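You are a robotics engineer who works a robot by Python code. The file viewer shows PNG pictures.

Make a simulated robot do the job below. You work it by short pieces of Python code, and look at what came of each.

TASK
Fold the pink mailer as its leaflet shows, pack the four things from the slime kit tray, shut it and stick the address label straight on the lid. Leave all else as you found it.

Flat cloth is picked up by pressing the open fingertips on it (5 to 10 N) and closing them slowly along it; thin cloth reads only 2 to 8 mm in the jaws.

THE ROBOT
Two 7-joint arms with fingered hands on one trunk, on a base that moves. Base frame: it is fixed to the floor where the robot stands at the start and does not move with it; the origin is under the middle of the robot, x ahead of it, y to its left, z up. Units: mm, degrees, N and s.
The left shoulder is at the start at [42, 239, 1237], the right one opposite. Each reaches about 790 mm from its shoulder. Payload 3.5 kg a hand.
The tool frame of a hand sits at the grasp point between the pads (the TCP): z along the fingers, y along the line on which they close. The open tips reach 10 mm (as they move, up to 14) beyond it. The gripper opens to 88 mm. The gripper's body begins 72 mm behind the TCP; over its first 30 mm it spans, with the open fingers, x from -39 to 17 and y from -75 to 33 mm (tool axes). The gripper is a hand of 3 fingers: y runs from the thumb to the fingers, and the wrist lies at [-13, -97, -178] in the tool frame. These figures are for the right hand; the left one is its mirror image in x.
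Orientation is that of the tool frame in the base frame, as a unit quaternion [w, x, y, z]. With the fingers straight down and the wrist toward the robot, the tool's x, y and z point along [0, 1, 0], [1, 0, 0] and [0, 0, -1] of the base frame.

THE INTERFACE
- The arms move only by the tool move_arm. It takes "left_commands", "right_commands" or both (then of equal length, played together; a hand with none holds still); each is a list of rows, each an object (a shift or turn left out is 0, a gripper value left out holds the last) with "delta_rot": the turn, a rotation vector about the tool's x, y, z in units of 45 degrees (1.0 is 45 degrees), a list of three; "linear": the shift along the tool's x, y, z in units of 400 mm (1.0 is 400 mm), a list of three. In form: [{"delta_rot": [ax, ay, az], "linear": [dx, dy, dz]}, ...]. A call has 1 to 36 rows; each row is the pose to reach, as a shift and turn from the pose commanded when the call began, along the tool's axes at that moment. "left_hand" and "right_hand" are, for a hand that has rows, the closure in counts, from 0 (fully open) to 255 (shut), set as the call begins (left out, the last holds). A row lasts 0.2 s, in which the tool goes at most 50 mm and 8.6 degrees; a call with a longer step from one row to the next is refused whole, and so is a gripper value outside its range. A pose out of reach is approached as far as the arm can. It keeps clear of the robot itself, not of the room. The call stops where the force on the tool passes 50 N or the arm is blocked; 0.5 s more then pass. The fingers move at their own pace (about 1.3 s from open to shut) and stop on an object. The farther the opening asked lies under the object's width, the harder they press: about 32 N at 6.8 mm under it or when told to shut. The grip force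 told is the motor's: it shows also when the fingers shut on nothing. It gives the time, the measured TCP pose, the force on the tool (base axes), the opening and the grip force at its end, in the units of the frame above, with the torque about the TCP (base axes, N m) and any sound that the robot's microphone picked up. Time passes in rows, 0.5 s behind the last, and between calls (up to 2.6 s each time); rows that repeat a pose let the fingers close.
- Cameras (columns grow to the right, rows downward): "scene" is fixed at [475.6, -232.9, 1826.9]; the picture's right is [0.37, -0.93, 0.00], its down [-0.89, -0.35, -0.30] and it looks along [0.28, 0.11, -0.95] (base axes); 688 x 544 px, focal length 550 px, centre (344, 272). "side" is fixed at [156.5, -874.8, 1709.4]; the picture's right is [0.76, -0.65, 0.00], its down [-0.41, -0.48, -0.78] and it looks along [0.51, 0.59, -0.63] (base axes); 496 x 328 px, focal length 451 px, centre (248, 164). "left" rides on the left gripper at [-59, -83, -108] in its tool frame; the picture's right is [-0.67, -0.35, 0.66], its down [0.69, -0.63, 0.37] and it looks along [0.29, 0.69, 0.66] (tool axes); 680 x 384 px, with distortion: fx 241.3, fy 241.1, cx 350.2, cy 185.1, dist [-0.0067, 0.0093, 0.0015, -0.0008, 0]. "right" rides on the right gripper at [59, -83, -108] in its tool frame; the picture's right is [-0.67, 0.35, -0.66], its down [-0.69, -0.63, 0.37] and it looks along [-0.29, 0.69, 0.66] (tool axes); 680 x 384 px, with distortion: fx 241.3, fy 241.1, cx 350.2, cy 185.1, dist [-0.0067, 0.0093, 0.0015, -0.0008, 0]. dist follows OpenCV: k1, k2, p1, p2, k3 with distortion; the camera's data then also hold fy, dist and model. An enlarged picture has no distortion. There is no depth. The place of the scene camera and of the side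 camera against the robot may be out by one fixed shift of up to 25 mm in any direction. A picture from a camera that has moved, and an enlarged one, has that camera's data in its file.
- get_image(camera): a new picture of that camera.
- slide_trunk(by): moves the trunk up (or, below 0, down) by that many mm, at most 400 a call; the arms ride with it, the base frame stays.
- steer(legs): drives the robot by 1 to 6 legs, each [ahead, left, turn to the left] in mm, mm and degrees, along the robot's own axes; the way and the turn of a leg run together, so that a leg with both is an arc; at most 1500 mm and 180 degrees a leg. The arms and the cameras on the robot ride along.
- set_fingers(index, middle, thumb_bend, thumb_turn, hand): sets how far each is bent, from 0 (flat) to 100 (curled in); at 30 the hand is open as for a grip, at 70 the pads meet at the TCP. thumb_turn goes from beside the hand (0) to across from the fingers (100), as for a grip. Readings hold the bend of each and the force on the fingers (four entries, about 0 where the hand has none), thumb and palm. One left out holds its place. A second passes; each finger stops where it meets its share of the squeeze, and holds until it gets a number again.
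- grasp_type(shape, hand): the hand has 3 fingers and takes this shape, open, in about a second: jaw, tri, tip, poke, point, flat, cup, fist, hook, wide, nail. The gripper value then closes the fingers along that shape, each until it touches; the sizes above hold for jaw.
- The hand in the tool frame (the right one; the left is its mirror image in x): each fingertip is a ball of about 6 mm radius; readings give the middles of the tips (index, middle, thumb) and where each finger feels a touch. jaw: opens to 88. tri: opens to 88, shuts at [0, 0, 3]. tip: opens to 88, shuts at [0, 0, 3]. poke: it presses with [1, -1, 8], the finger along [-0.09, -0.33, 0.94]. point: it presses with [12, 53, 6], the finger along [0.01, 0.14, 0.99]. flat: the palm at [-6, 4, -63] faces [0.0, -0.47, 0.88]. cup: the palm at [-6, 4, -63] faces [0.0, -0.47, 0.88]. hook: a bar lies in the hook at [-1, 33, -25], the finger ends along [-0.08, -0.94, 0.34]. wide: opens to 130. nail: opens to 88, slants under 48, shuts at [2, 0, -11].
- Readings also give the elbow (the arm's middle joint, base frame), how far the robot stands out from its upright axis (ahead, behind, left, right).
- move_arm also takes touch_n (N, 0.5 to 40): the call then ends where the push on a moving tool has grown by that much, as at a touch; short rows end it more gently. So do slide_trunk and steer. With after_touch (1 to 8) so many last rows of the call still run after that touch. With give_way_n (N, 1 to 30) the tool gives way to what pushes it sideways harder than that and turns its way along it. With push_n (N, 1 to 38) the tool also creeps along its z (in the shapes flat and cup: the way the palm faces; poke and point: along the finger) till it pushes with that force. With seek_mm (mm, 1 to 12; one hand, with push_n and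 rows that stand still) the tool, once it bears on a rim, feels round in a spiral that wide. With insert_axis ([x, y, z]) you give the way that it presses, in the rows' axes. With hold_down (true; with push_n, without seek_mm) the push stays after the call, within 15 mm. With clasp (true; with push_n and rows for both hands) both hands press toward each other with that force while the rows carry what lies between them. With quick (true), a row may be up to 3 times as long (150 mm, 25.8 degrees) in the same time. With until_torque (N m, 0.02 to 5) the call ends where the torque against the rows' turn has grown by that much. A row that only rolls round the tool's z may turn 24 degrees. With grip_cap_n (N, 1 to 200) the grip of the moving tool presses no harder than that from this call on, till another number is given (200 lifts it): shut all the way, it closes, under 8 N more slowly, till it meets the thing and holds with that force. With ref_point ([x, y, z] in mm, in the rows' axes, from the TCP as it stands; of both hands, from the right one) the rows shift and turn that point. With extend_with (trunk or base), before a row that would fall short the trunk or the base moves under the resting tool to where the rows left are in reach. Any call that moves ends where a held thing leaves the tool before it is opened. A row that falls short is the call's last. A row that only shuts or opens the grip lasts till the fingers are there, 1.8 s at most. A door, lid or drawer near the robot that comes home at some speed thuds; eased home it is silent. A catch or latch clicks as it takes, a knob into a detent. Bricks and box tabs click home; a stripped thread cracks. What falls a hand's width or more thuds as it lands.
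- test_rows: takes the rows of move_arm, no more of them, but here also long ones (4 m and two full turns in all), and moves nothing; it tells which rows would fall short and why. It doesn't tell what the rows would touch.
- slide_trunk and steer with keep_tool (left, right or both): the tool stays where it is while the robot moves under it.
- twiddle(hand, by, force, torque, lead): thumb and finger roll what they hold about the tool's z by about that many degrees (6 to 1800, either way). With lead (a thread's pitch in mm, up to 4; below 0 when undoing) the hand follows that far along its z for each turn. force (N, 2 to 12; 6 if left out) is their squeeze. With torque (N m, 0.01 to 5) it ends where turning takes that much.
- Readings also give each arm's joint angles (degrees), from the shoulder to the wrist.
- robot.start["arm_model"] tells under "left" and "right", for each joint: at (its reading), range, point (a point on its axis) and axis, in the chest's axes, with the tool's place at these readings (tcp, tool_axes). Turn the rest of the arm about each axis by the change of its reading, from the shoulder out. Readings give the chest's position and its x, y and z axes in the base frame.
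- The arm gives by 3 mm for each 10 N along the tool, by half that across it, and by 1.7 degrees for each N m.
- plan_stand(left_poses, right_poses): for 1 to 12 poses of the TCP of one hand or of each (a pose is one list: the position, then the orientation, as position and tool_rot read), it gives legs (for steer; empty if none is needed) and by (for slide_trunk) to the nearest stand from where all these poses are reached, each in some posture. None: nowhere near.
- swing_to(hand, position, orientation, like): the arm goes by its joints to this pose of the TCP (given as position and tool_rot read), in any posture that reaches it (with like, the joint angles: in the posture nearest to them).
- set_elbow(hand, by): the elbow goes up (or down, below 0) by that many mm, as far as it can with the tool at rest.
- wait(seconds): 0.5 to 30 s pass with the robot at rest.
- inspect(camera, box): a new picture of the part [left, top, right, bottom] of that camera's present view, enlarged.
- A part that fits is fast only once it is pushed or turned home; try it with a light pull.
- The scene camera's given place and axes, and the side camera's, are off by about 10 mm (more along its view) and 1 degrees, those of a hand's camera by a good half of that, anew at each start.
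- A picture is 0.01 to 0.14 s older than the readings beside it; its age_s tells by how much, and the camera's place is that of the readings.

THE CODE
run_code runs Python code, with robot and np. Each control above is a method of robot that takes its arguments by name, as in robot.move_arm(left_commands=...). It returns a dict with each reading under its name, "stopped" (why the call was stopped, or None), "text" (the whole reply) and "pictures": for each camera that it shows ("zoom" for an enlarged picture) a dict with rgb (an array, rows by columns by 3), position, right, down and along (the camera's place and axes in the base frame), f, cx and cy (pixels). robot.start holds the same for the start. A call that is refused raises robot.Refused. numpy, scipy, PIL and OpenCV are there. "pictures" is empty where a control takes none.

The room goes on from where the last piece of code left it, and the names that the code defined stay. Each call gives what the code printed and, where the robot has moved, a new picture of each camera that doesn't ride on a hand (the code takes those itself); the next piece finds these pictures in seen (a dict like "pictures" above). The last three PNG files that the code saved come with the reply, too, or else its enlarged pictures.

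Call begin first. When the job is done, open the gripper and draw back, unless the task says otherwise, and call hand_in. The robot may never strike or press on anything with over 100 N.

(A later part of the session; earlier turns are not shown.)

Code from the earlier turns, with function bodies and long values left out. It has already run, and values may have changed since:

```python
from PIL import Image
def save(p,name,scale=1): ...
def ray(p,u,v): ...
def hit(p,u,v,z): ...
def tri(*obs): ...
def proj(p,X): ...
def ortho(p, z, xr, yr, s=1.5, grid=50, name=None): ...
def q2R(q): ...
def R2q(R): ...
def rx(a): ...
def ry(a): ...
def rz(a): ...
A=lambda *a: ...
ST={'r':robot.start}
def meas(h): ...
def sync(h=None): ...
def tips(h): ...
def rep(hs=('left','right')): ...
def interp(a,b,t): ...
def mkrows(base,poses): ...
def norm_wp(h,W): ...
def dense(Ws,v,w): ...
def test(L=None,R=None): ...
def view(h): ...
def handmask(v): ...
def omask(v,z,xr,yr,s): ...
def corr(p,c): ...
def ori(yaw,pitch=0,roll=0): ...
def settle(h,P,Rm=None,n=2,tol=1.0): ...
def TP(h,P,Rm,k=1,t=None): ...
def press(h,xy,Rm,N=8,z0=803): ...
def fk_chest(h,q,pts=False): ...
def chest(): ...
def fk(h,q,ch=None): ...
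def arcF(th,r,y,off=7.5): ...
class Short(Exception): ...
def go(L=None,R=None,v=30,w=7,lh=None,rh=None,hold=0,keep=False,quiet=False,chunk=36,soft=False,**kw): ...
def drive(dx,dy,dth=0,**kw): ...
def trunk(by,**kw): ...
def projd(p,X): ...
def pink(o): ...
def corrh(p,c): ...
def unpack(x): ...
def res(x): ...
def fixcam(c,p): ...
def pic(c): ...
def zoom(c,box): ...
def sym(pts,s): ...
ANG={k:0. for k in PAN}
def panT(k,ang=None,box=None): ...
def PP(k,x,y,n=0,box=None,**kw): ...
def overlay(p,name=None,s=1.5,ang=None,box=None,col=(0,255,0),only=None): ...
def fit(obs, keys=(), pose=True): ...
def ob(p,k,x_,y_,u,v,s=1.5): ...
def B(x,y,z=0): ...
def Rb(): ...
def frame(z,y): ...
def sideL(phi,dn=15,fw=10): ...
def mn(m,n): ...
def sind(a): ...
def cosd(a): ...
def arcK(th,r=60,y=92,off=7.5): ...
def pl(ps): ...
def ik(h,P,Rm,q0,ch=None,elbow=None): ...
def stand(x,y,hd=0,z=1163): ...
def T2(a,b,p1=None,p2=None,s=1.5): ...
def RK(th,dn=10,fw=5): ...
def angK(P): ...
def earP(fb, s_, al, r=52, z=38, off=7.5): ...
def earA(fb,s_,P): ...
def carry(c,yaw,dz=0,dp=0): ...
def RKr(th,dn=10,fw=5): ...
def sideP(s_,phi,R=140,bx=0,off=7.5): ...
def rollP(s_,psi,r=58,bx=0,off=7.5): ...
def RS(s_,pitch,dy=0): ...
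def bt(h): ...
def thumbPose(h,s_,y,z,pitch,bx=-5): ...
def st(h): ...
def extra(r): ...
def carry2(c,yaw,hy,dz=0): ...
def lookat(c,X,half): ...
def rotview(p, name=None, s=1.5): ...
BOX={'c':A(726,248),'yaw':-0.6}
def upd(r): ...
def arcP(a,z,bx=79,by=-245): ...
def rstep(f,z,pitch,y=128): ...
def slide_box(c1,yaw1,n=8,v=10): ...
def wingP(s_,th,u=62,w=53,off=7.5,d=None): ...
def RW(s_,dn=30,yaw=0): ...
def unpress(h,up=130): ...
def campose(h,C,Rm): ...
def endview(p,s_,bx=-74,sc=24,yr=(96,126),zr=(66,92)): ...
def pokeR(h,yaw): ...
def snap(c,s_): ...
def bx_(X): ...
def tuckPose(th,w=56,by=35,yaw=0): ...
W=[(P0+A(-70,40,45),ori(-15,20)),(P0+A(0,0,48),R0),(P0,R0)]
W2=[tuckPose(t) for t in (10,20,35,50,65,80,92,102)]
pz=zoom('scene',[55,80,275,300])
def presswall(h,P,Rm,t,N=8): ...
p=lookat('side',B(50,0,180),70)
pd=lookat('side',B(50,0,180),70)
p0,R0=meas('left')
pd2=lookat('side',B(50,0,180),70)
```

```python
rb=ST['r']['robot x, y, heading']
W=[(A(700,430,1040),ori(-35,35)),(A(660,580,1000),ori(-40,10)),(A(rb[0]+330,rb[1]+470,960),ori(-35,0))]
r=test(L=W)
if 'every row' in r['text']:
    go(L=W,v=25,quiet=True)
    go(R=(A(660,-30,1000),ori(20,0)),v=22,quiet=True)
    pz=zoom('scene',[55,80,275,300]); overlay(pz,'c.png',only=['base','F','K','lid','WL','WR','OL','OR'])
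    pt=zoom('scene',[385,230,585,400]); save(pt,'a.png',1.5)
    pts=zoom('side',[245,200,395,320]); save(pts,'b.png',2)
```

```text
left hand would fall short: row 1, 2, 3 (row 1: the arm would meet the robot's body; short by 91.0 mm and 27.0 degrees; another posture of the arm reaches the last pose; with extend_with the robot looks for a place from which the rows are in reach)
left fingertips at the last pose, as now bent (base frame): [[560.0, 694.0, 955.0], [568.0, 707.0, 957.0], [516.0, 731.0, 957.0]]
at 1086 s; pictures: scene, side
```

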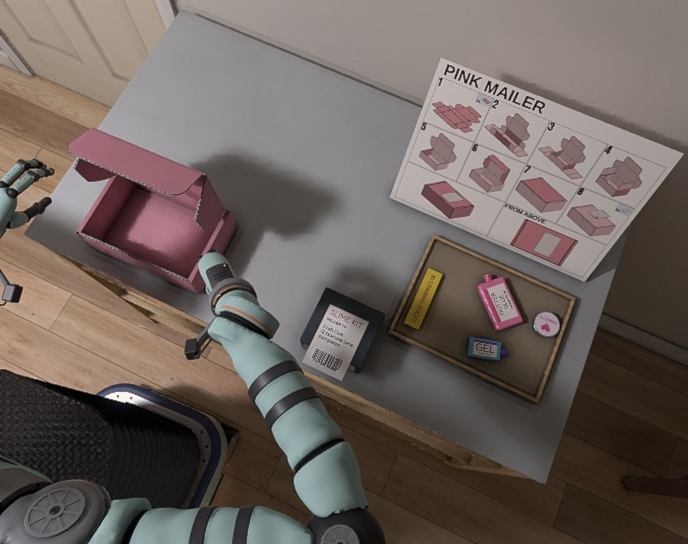

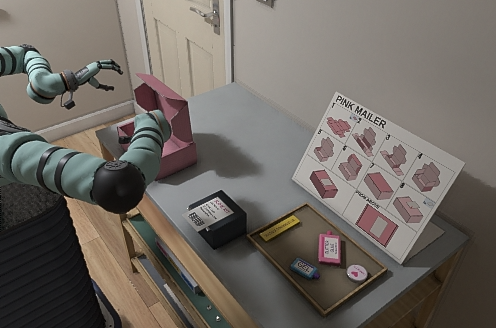

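```python
drive(-110,0,keep_tool='both'); print(ST['r']['left_joint angles'])
rb=ST['r']['robot x, y, heading']
W=[(A(670,430,1020),ori(-35,30)),(A(600,600,980),ori(-35,5)),(A(rb[0]+350,rb[1]+450,950),ori(-30,0))]
r=test(L=W)
if 'every row' in r['text']:
    go(L=W,v=25,quiet=True); print(ST['r']['left_joint angles'],ST['r']['left_elbow'])
    go(R=(A(600,-60,1000),ori(20,0)),v=22,quiet=True)
    pz=zoom('scene',[55,80,275,300]); overlay(pz,'c.png',only=['base','F','K','lid','WL','WR','OL','OR'])
    pt=zoom('scene',[385,230,585,400]); save(pt,'a.png',1.5)
    pts=zoom('side',[245,200,395,320]); save(pts,'b.png',2)
```

```text
[101.0, 247.0, -0.5] None [603.0, 264.0, 459.0, 551.0]
[72.9, 52.1, -70.0, 123.2, 12.8, -93.6, 119.5]
every row is in reach
left fingertips at the last pose, as now bent (base frame): [[475.0, 679.0, 946.0], [481.0, 692.0, 947.0], [428.0, 711.0, 947.0]]
[-29.3, 74.1, 41.3, 118.2, 117.4, -74.2, -1.1] [90.0, 781.7, 1087.4]
at 1097 s; pictures: scene, side, c.png, a.png, b.png
```

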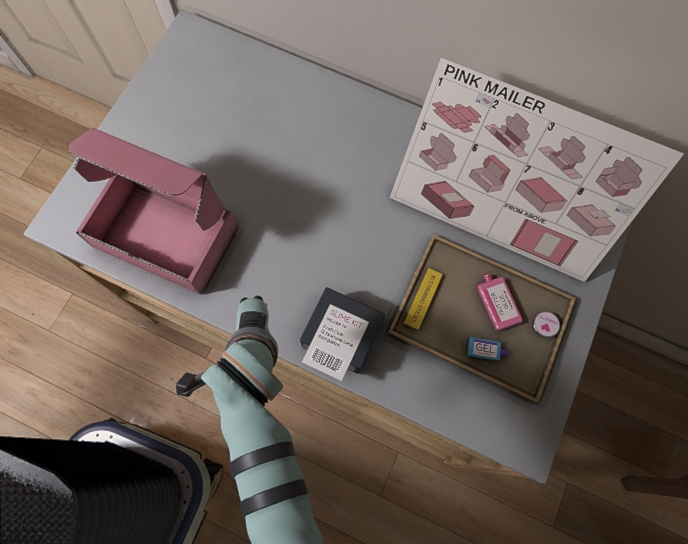

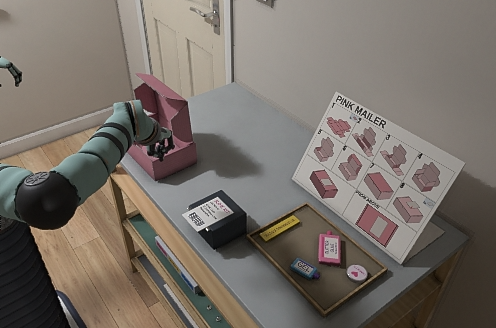

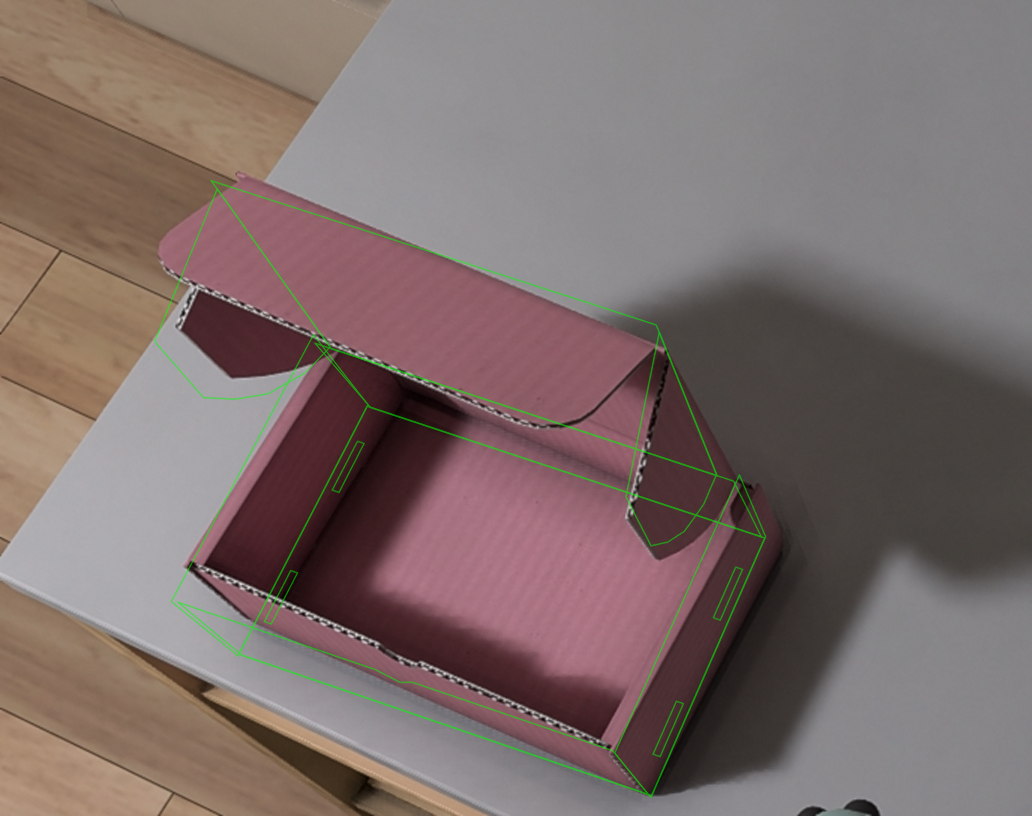

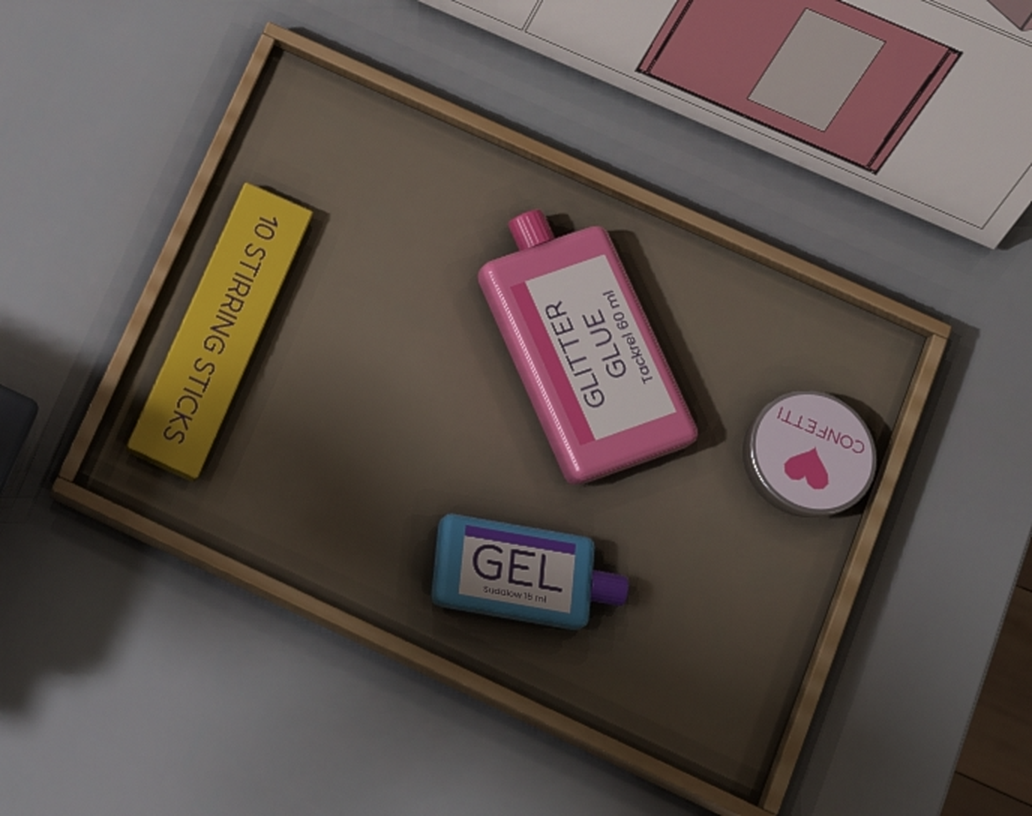

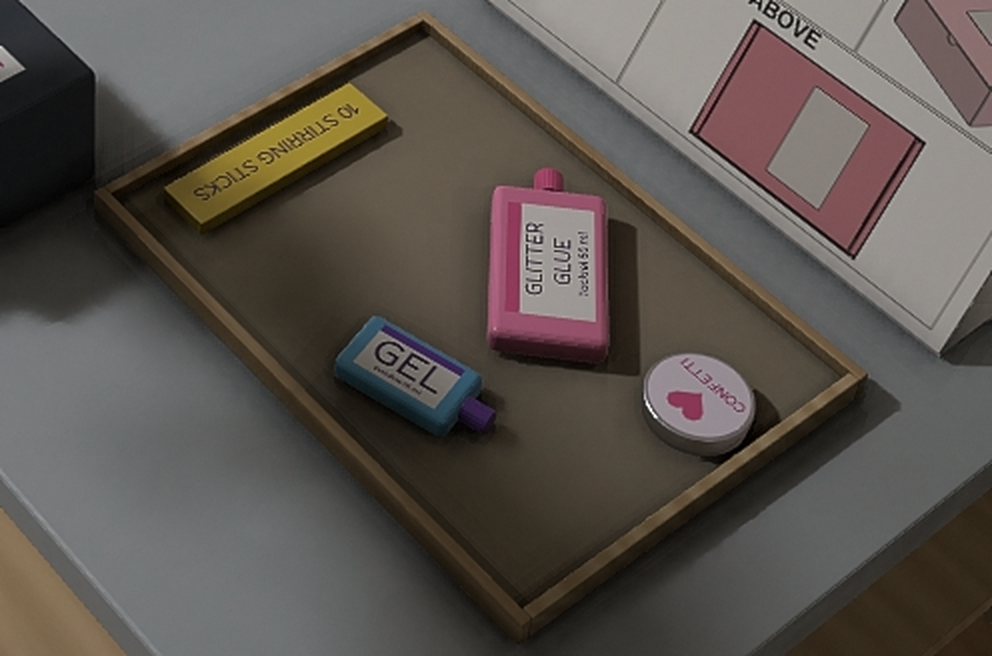

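```python
ANG['tuck']=65; ANG['K']=90
fit([ob(pz,'OL',-78,198,186,565),ob(pz,'OR',-78,-198,614,752),ob(pz,'OR',-78,-118,652,795),ob(pz,'OR',78,-198,755,484),ob(pz,'lid',305.5,107,238,173),ob(pz,'lid',305.5,-107,665,349),ob(pz,'WL',275,177,177,326),ob(pz,'WR',275,-177,628,517),ob(pz,'tuck',379,-87,530,425)],['WR','WL','lid','tuck'],True)
print('tuck tip',bx_(PP('tuck',379,0)),'wing tips',bx_(PP('WR',222,-177)),bx_(PP('WR',275,-177)),bx_(PP('WL',222,177)))
def T(a,b):
    X=tri((pt,a[0]/1.5,a[1]/1.5),(pts,b[0]/2,b[1]/2)); return X
S_=[T(a,b) for a,b in zip([(245,183),(313,210),(197,475),(128,445)],[(350,83),(388,118),(203,223),(163,186)])]
G_=[T(a,b) for a,b in zip([(511,286),(602,256),(676,411),(579,445)],[(507,202),(594,210),(595,322),(505,311)])]
E_=[T(a,b) for a,b in zip([(465,525),(577,541),(571,613),(458,595)],[(387,325),(466,372),(433,408),(353,361)])]
C_=[T((811,446),(697,393))]
R_=[T(a,b) for a,b in zip([(268,22),(950,327),(54,485)],[(421,11),(868,373),(95,192)])]
for n,L in (('sticks',S_),('glue',G_),('gel',E_),('tin',C_),('rim',R_)): print(n,L)
```

```text
box [734.9 227.3] yaw -1.9 {'WR': np.float64(83.7), 'WL': np.float64(83.3), 'lid': np.float64(3.4), 'tuck': np.float64(60.6)} res [ 0.2  1.  -1.5 -0.8 -2.5 -0.   1.4 -1.8  0.6  0.3  1.1 -0.  -0.6  1.  -0.1  0.3  1.2 -0.1]
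tuck tip [  2.1   0.  261.5] wing tips [   3.6 -114.7  141.8] [   0.5 -114.7  194.7] [  3.7 115.1 141.8]
sticks [(array([ 863.6, -281.7,  794.8]), [0.35880601152566766, 0.35880601152562525]), (array([ 862.8, -311. ,  793. ]), [0.4983068087955727, 0.4983068087955043]), (array([ 741.3, -302.7,  794.7]), [0.022216537381555292, 0.02221653738134595]), (array([ 741.9, -273.1,  796.2]), [0.2546230120941588, 0.25462301209428595])]
glue [(array([ 858.4, -394.3,  803. ]), [0.34794418170571667, 0.3479441817056463]), (array([ 885. , -425.3,  803.8]), [0.7413861781440295, 0.7413861781441631]), (array([ 833.8, -470.5,  802.7]), [0.08907888299576423, 0.08907888299596624]), (array([ 806.7, -438.7,  802.4]), [0.2691434647131924, 0.2691434647132676])]
gel [(array([ 760.7, -406.9,  799. ]), [0.5805446604122105, 0.5805446604122354]), (array([ 770.1, -449.3,  798.3]), [0.48929699949428634, 0.4892969994944645]), (array([ 741.7, -454.6,  801.2]), [0.15852856711997731, 0.1585285671199875]), (array([ 733. , -412.1,  800.5]), [0.4762390347462801, 0.4762390347463527])]
tin [(array([ 841.3, -525.4,  798.2]), [0.47367718675783976, 0.47367718675765963])]
rim [(array([ 933.6, -267.5,  793.4]), [0.8818688215828301, 0.8818688215825796]), (array([ 912.6, -567.4,  793.8]), [0.4104862956750652, 0.4104862956747457]), (array([ 716.8, -251.4,  791.7]), [0.5879367383388012, 0.5879367383391036])]
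at 1097 s; pictures: none, as the robot has not moved
```

```python
rb=ST['r']['robot x, y, heading']
go(L=(A(rb[0]+270,rb[1]+500,960),ori(-25,0)),v=25,quiet=True,soft=True)
upd(robot.grasp_type(shape='jaw',hand='right'))
drive(170,-330)
print(meas('left')[0],meas('right')[0])
go(R=(A(770,-400,930),ori(0,0)),v=22,hold=1)
pr=pic('right'); save(pr,'a.png',1.5)
```

```text
[274.5, -76.5, -0.7] None [565.0, 261.0, 610.0, 588.0]
[537.  425.6 963.5] [ 767.1 -384.5  999.7]
right p [ 772.1 -400.6  928.8] err [ 2.1 -0.6 -1.2] rerr 0.4 F [-0.4 -0.6 -0.8] w 82.2 ff [0.0, 0.0, 0.0, 0.1, 0.0, 0.0]
at 1104 s; pictures: scene, side, a.png
```

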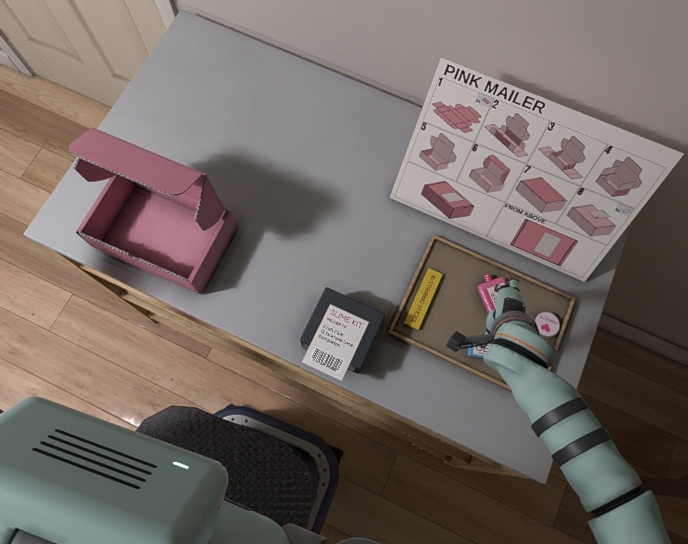

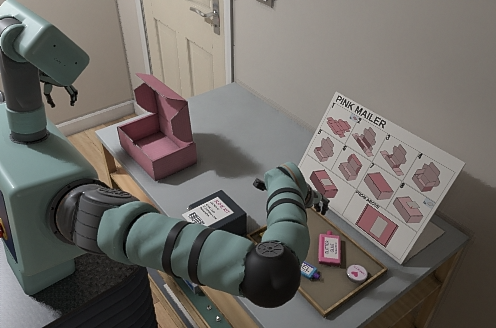

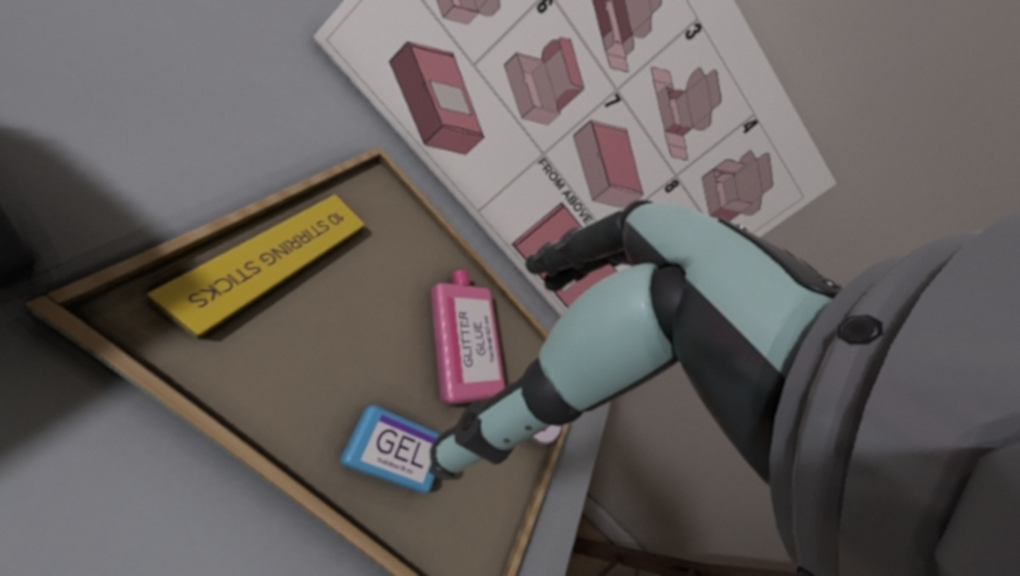

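```python
pr1=pr
go(R=(A(790,-570,915),ori(10,0)),v=25,hold=2,quiet=True)
pr2=pic('right'); save(pr2,'b.png',1.5)
i1=ortho(pr1,798,(700,950),(-580,-240),s=2,grid=20); i2=ortho(pr2,798,(700,950),(-580,-240),s=2,grid=20); i3=ortho(pt,798,(700,950),(-580,-240),s=2,grid=20);i4=ortho(pts,798,(700,950),(-580,-240),s=2,grid=20)
Image.fromarray(np.vstack([np.hstack([i1,i2]),np.hstack([i3,i4])])).save('a.png')
```

```text
at 1108 s; pictures: scene, side, b.png, a.png
```

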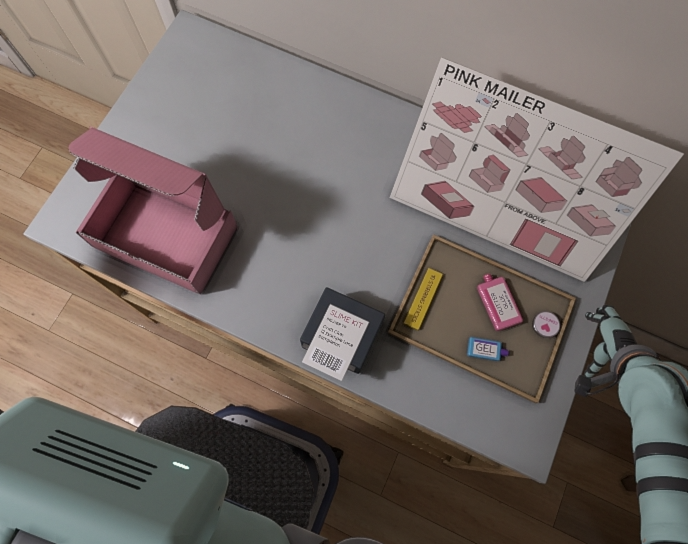

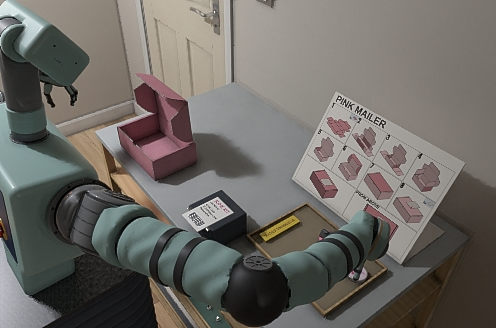

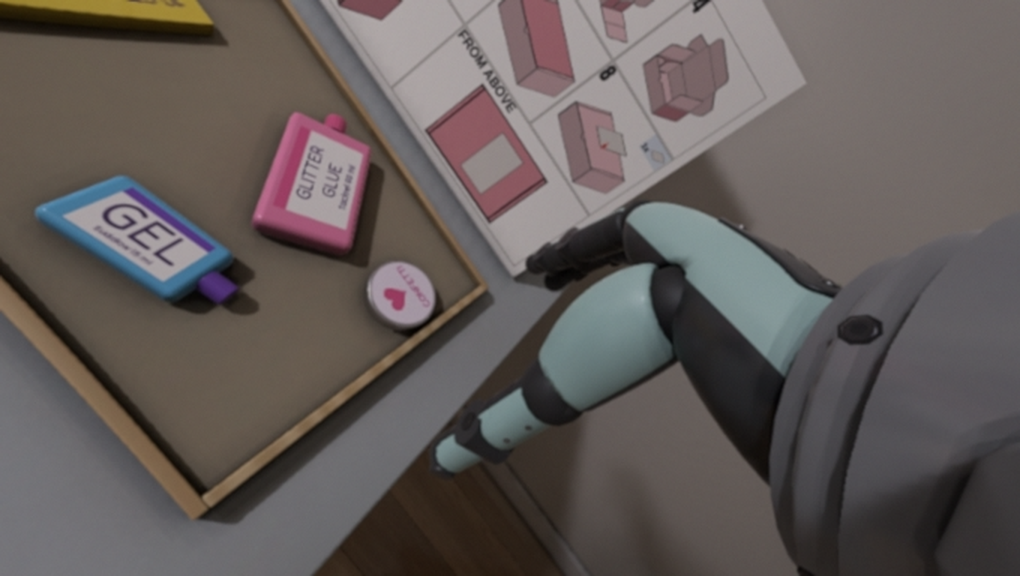

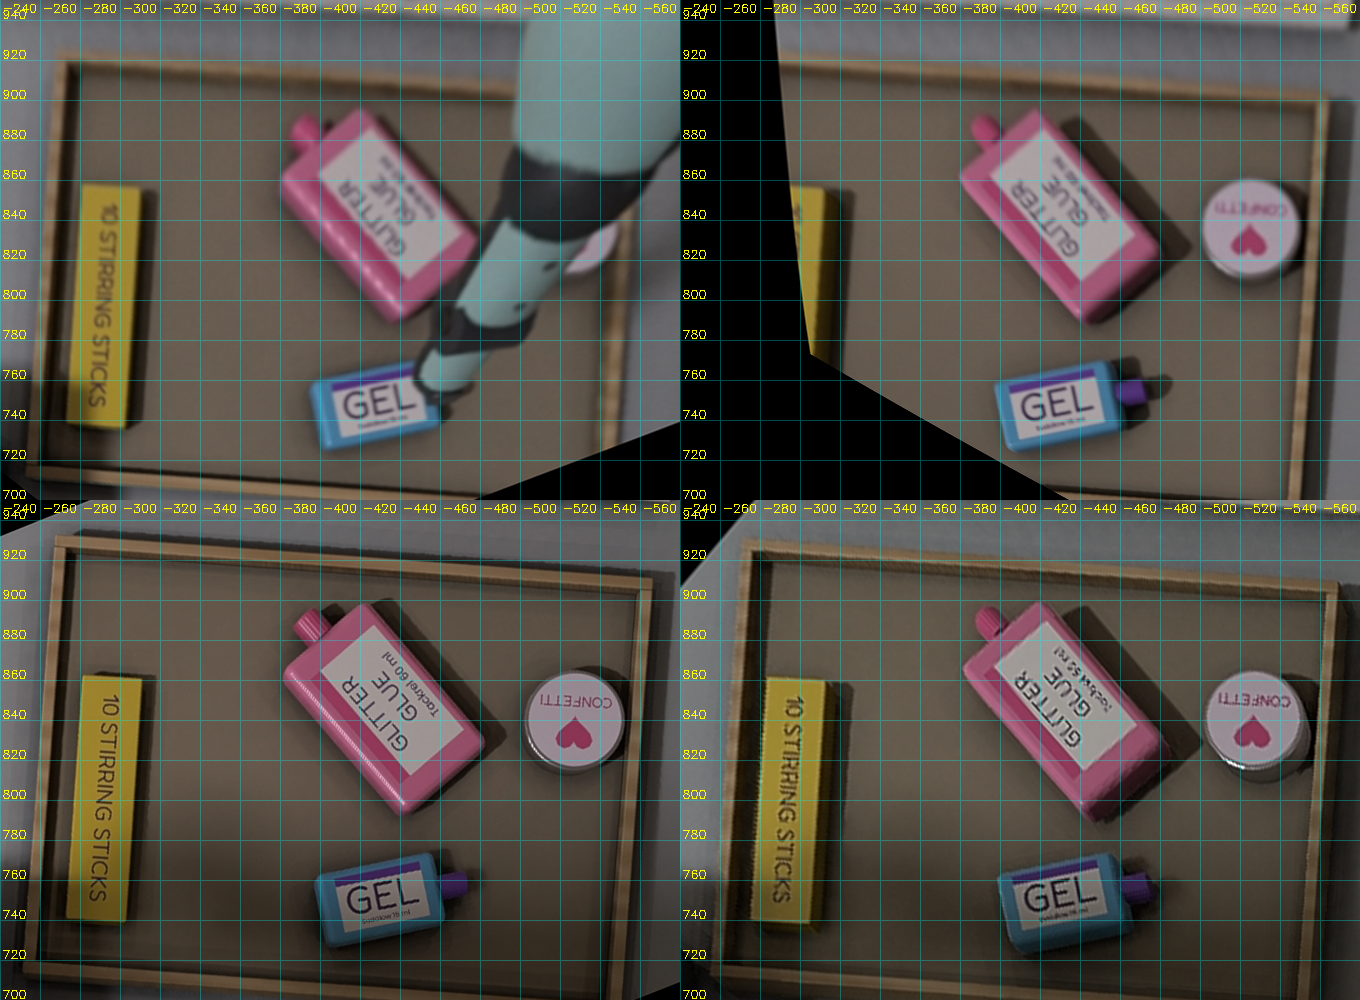

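```python
pp=zoom('scene',[285,275,405,390]); pps=zoom('side',[170,180,260,255])
i1=ortho(pp,850,(570,780),(-260,-70),s=3.2,grid=20); i2=ortho(pps,850,(570,780),(-260,-70),s=3.2,grid=20)
Image.fromarray(np.hstack([i1,i2])).save('a.png')
r=upd(robot.grasp_type(shape='poke',hand='right')); tPR=A(*r['right_fingertips'][0])
Rr=pokeR('right',75)
W=[TP('right',A(810,-400,890),pokeR('right',45),t=tPR),TP('right',A(800,-345,830),Rr,t=tPR),TP('right',A(800,-345,802),Rr,t=tPR)]
r=test(R=W)
go(R=W,v=22,hold=1,quiet=True)
r=go(R=TP('right',A(800,-345,780),Rr,t=tPR),v=2,touch_n=3,quiet=True); print(tips('right')[0],r['right_finger forces'],r['right_contact_force'])
pr=pic('right'); save(pr,'b.png',1.5); ortho(pr,793,(730,880),(-380,-240),s=4,grid=10,name='c.png');
```

```text
every row is in reach
right fingertips at the last pose, as now bent (base frame): [[798.0, -344.0, 803.0], [805.0, -367.0, 838.0], [791.0, -358.0, 837.0]]
[ 798.3 -348.5  792.3] [0.8, 0.0, 0.1, 0.0, 0.0, 0.0] [-0.1, 0.0, 1.0]
at 1118 s; pictures: scene, side, a.png, b.png, c.png
```

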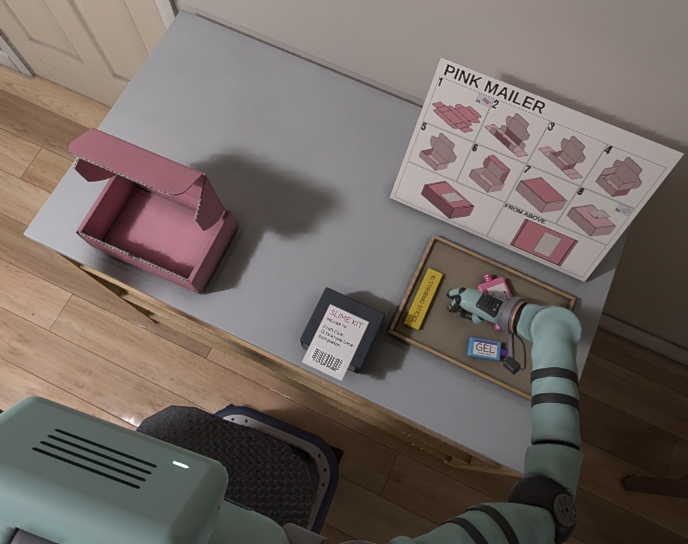

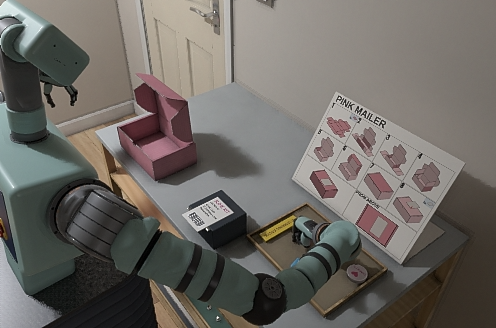

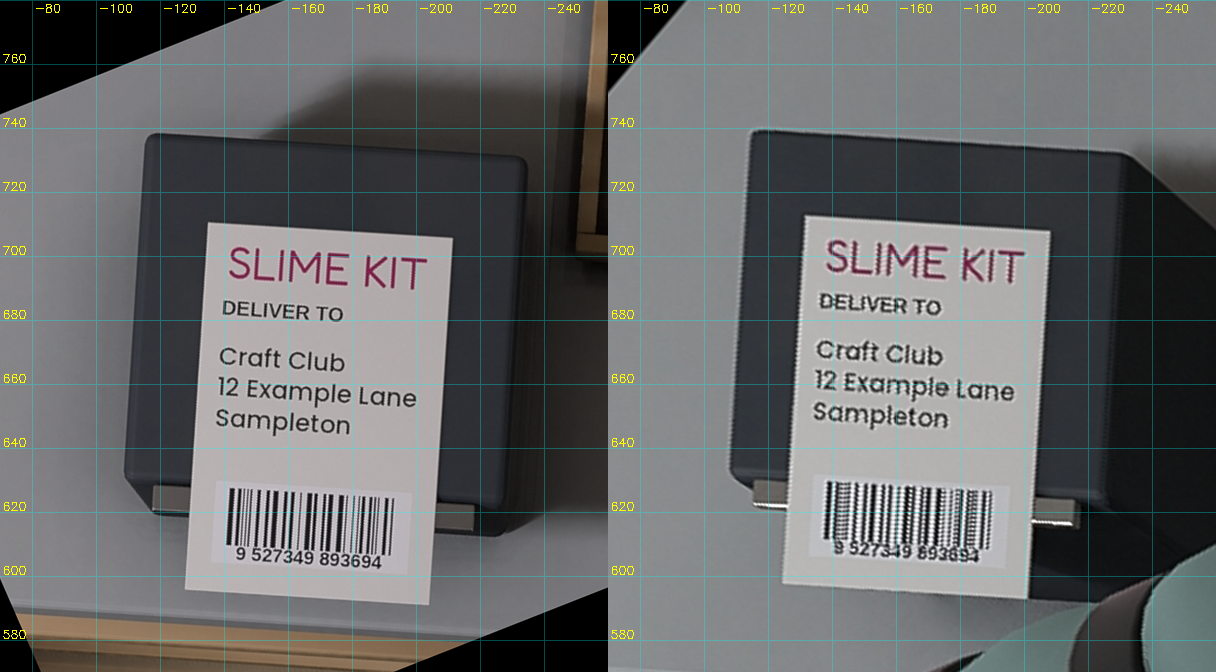

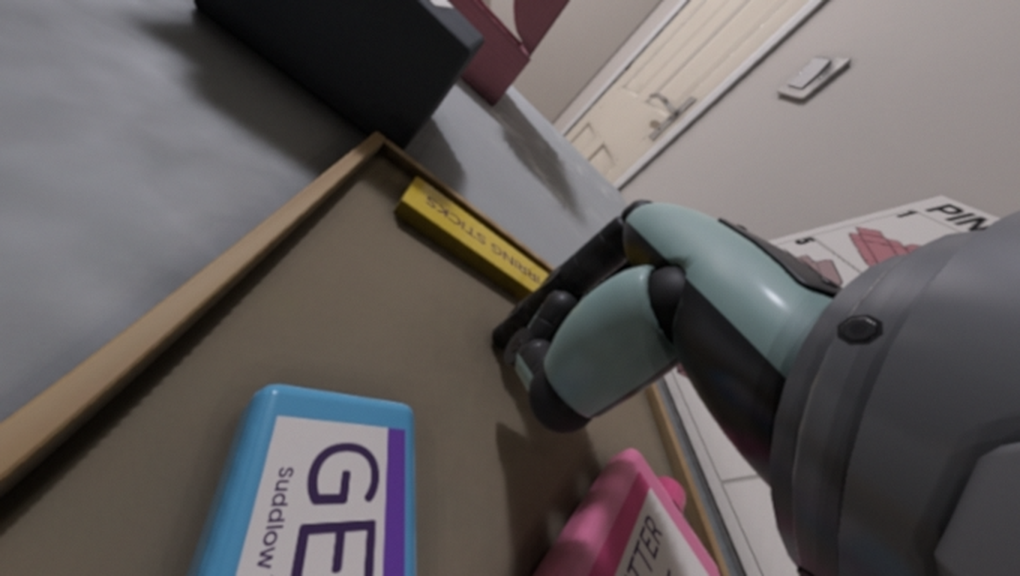

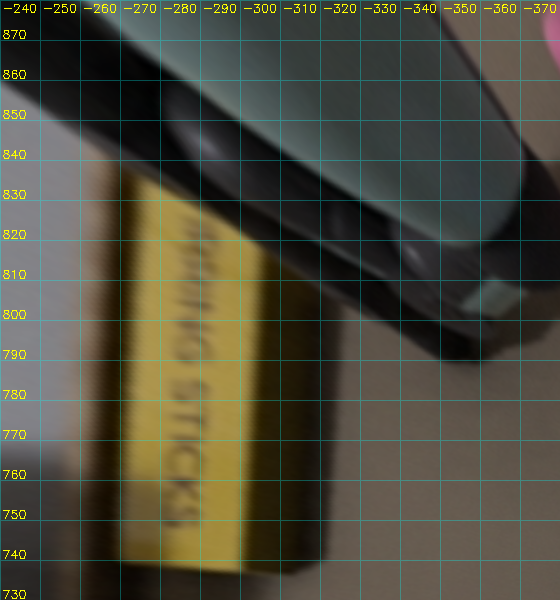

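```python
Rr=pokeR('right',80)
go(R=[TP('right',A(800,-345,820),Rr,t=tPR),TP('right',A(801.5,-270,820),Rr,t=tPR)],v=15,quiet=True)
T_=TP('right',A(801.5,-270,806),Rr,t=tPR); go(R=T_,v=5,hold=1,quiet=True); settle('right',*T_); print(tips('right')[0])
r=go(R=TP('right',A(801.5,-270,793.5),Rr,t=tPR),v=2,touch_n=3,quiet=True); print(tips('right')[0],r['right_finger forces'],r['right_contact_force'],r['stopped'])
z_=tips('right')[0][2]
if z_<798.5:
    r=go(R=TP('right',A(799.5,-304,min(z_,795)),Rr,t=tPR),v=4,touch_n=5,quiet=True); print(tips('right')[0],r['right_finger forces'],r['stopped'])
p0,_=meas('right'); sync('right')
go(R=[(p0+A(0,4,3),Rr),(p0+A(0,4,50),Rr)],v=12,quiet=True)
go(R=(A(790,-500,900),ori(15,0)),v=25,quiet=True)
pt2=zoom('scene',[385,230,585,400]); ortho(pt2,795,(700,950),(-580,-240),s=3,grid=20,name='a.png');
```

```text
[ 799.8 -274.8  807.2]
[ 800.1 -274.2  794. ] [0.7, 0.0, 0.1, 0.1, 0.0, 0.0] [0.1, 0.7, 0.5] None
[ 798.5 -307.6  793.2] [0.1, 0.1, 0.0, 0.0, 0.0, 0.0] None
at 1129 s; pictures: scene, side, a.png
```

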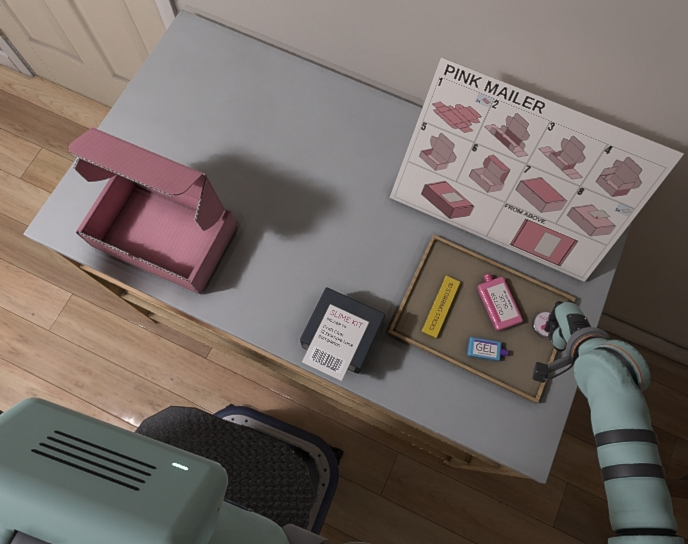

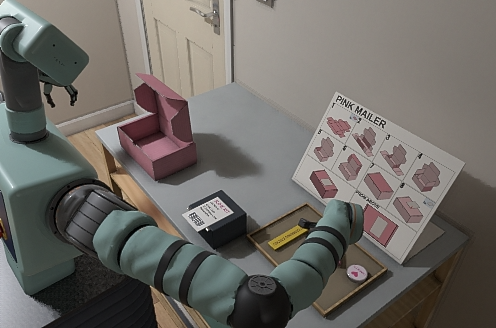

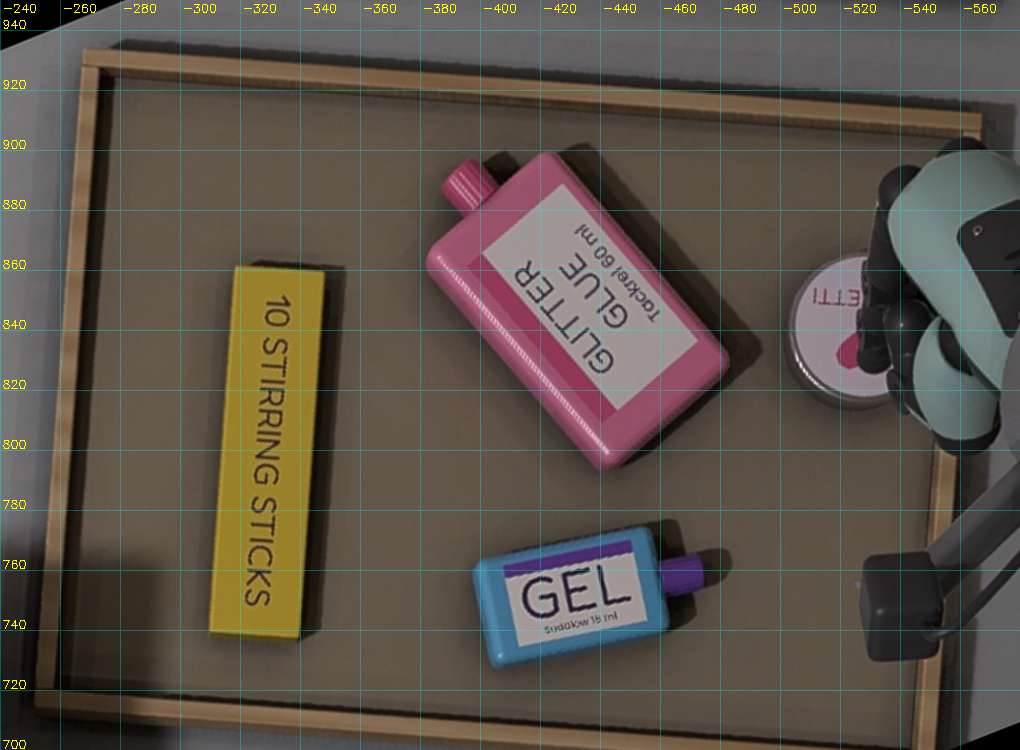

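```python
upd(robot.grasp_type(shape='jaw',hand='right'))
def cnt(w): return int(np.clip(255*(1-w/88),0,255))
def pick(c,yaw,w,z=796,cap=10):
    Rg=ori(yaw); P=A(c[0],c[1],z)+Rg@A(1.0,0,0)
    go(R=(P+A(0,0,70),Rg),v=25,rh=cnt(w),quiet=True)
    go(R=(P+A(0,0,22),Rg),v=12,hold=1,quiet=True); settle('right',P+A(0,0,22),Rg)
    print('above',tips('right').ravel(),ST['r']['right_gripper_width'])
    r=go(R=(P,Rg),v=3,touch_n=4,quiet=True,hold=1); print('down',meas('right')[0],r['stopped'],r['right_finger forces'])
    return P,Rg
def grab(cap=10):
    r=go(R=meas('right'),rh=255,hold=10,grip_cap_n=cap,quiet=True); print('grip w',r['right_gripper_width'],r['right_finger forces'],r['right_contact_force'],tips('right').ravel())
P,Rg=pick((839,-526),0,66)
pr=pic('right'); save(pr,'a.png',1.5)
```

```text
above [ 879.6 -520.6  815.1  879.4 -534.5  815.6  800.1 -524.9  814.4] 67.9
down [ 838.2 -524.   798.1] None [0.1, 1.9, 0.0, 0.0, 0.0, 0.0]
at 1136 s; pictures: scene, side, a.png
```

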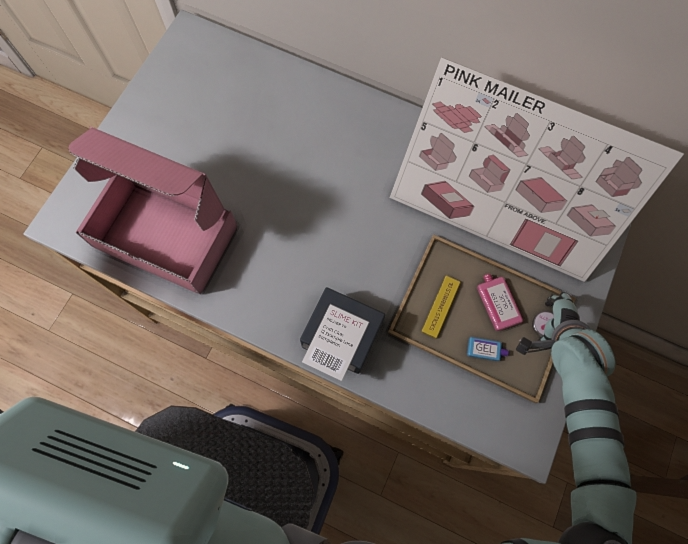

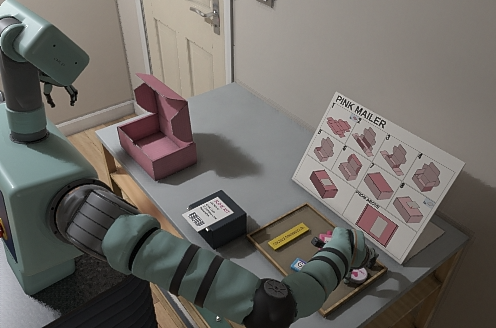

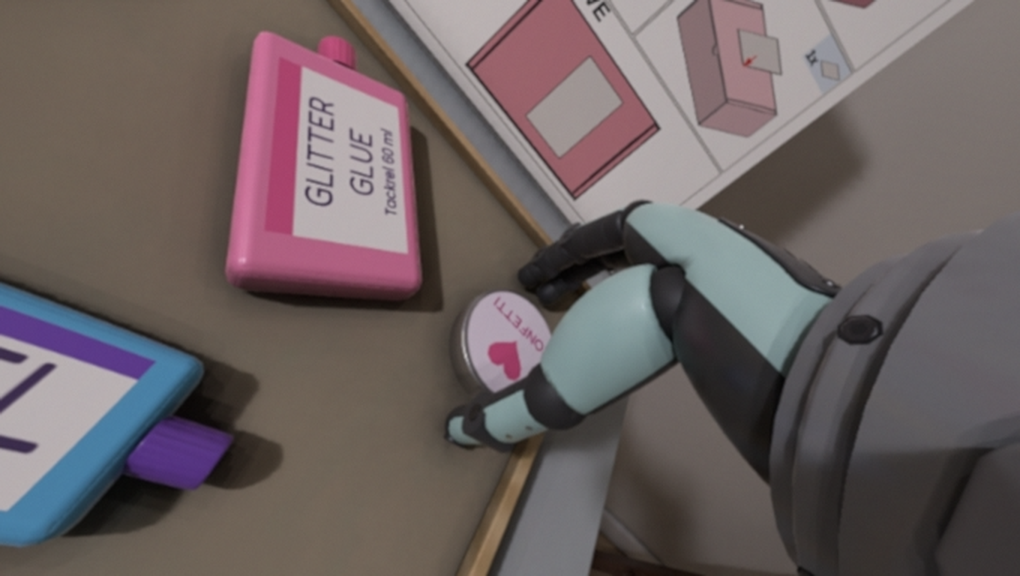

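```python
grab(10)
p0,R0=meas('right'); sync('right')
go(R=(p0+A(0,0,30),R0),v=6,quiet=True); r=go(R=(p0+A(0,0,110),R0),v=18,hold=2); print(r['right_mean force'])
pr=pic('right'); save(pr,'a.png',1.5); p=lookat('side',meas('right')[0],35); save(p,'b.png',2)
```

```text
grip w 42.5 [5.7, 4.1, 0.1, 0.1, 9.6, 0.0] [-0.7, 0.5, -0.1] [ 863.9 -520.8  794.5  864.2 -535.2  795.5  807.6 -526.2  796.6]
right p [ 838.  -524.1  908.3] err [-0.3  1.7 -0.1] rerr 0.5 F [ 0.2 -0.2 -0.3] w 42.5 ff [5.6, 4.0, 0.1, 0.1, 9.5, 0.0]
[0.41, -0.01, -0.4]
at 1141 s; pictures: scene, side, a.png, b.png
```

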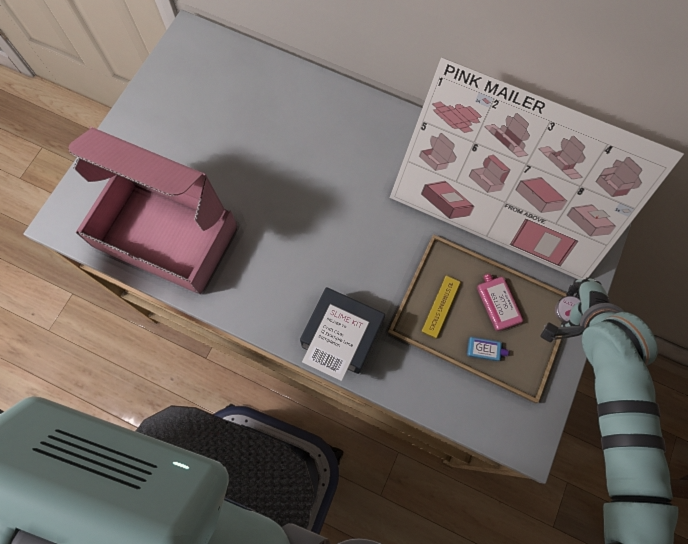

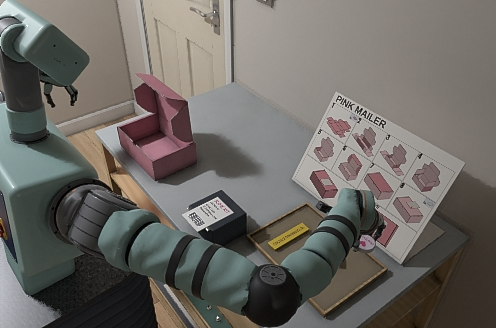

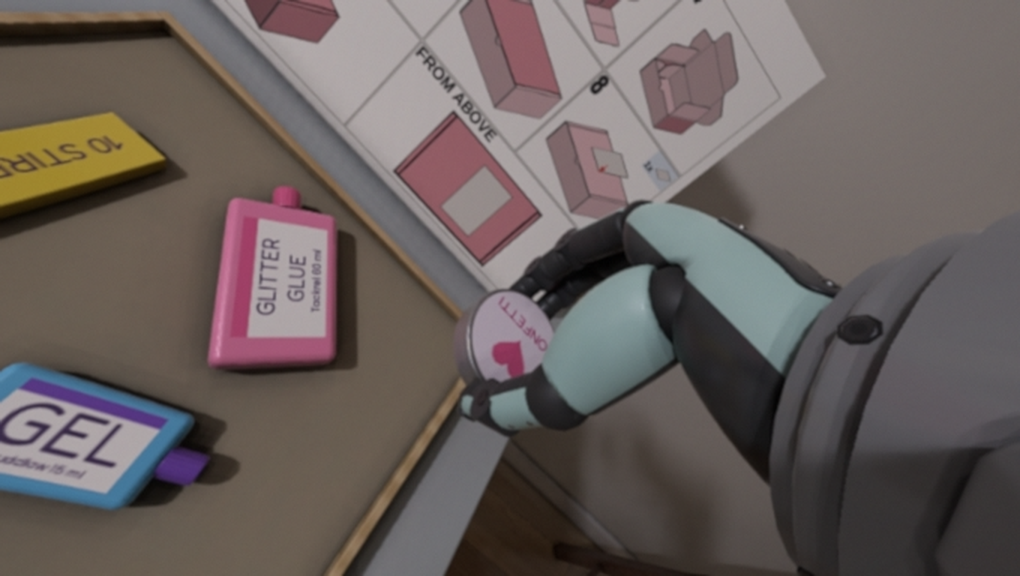

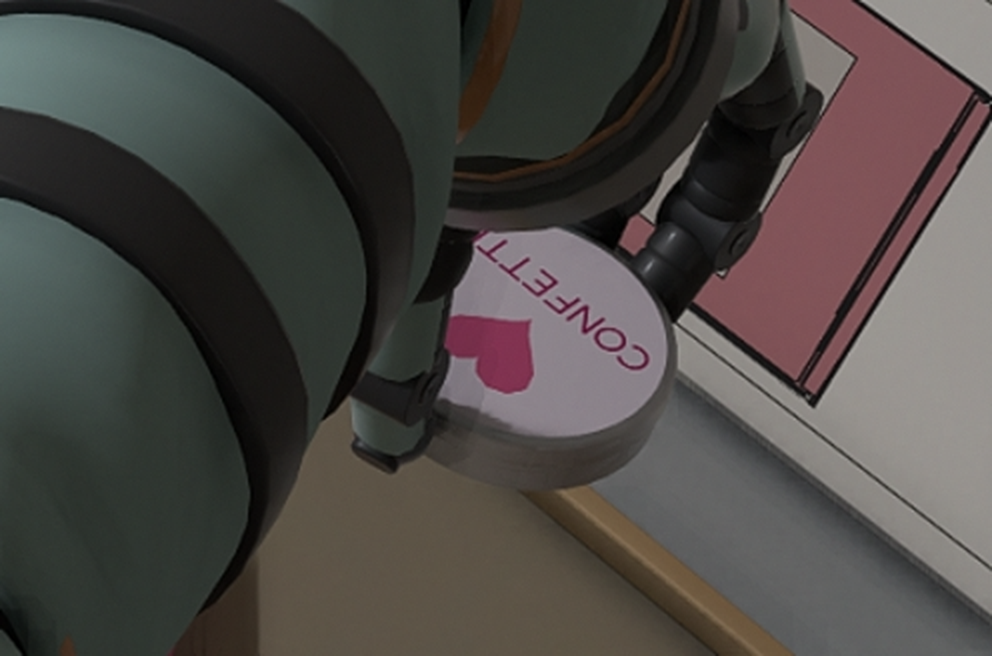

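```python
def todrive(x,y):
    rb=ST['r']['robot x, y, heading']; d=rz(-rb[2])@A(x-rb[0],y-rb[1],0); return drive(d[0],d[1],-rb[2] if abs(rb[2])>1.5 else 0)
def to_box(by,yaw=0,zt=125):
    go(R=(A(760,-335,925),ori(10)),v=22,w=6,quiet=True)
    todrive(222,258)
    Rp=ori(BOX['yaw']+yaw)
    W=[(A(668,60,915),ori(12)),(A(670,150,910),ori(10)),(B(-45,by,zt),Rp),(B(-12,by,zt-12),Rp)]
    r=test(R=W)
    if 'every row' not in r['text']: raise Short('reach')
    go(R=W,v=18,quiet=True); print('w',ST['r']['right_gripper_width'],bx_(meas('right')[0]))
    return Rp
Rp=to_box(64)
pr=pic('right'); overlay(pr,'a.png',only=['base','F','K','lid','tuck','WL','WR','OL','OR']); p=lookat('side',B(0,30,120),70); save(p,'b.png',2)
```

```text
[219.9, 254.3, -0.4] None [547.0, 264.0, 613.0, 568.0]
every row is in reach
right fingertips at the last pose, as now bent (base frame): [[750.0, 295.0, 889.0], [750.0, 281.0, 889.0], [693.0, 292.0, 889.0]]
w 41.9 [-13.1  63.2 110.4]
at 1151 s; pictures: scene, side, a.png, b.png
```

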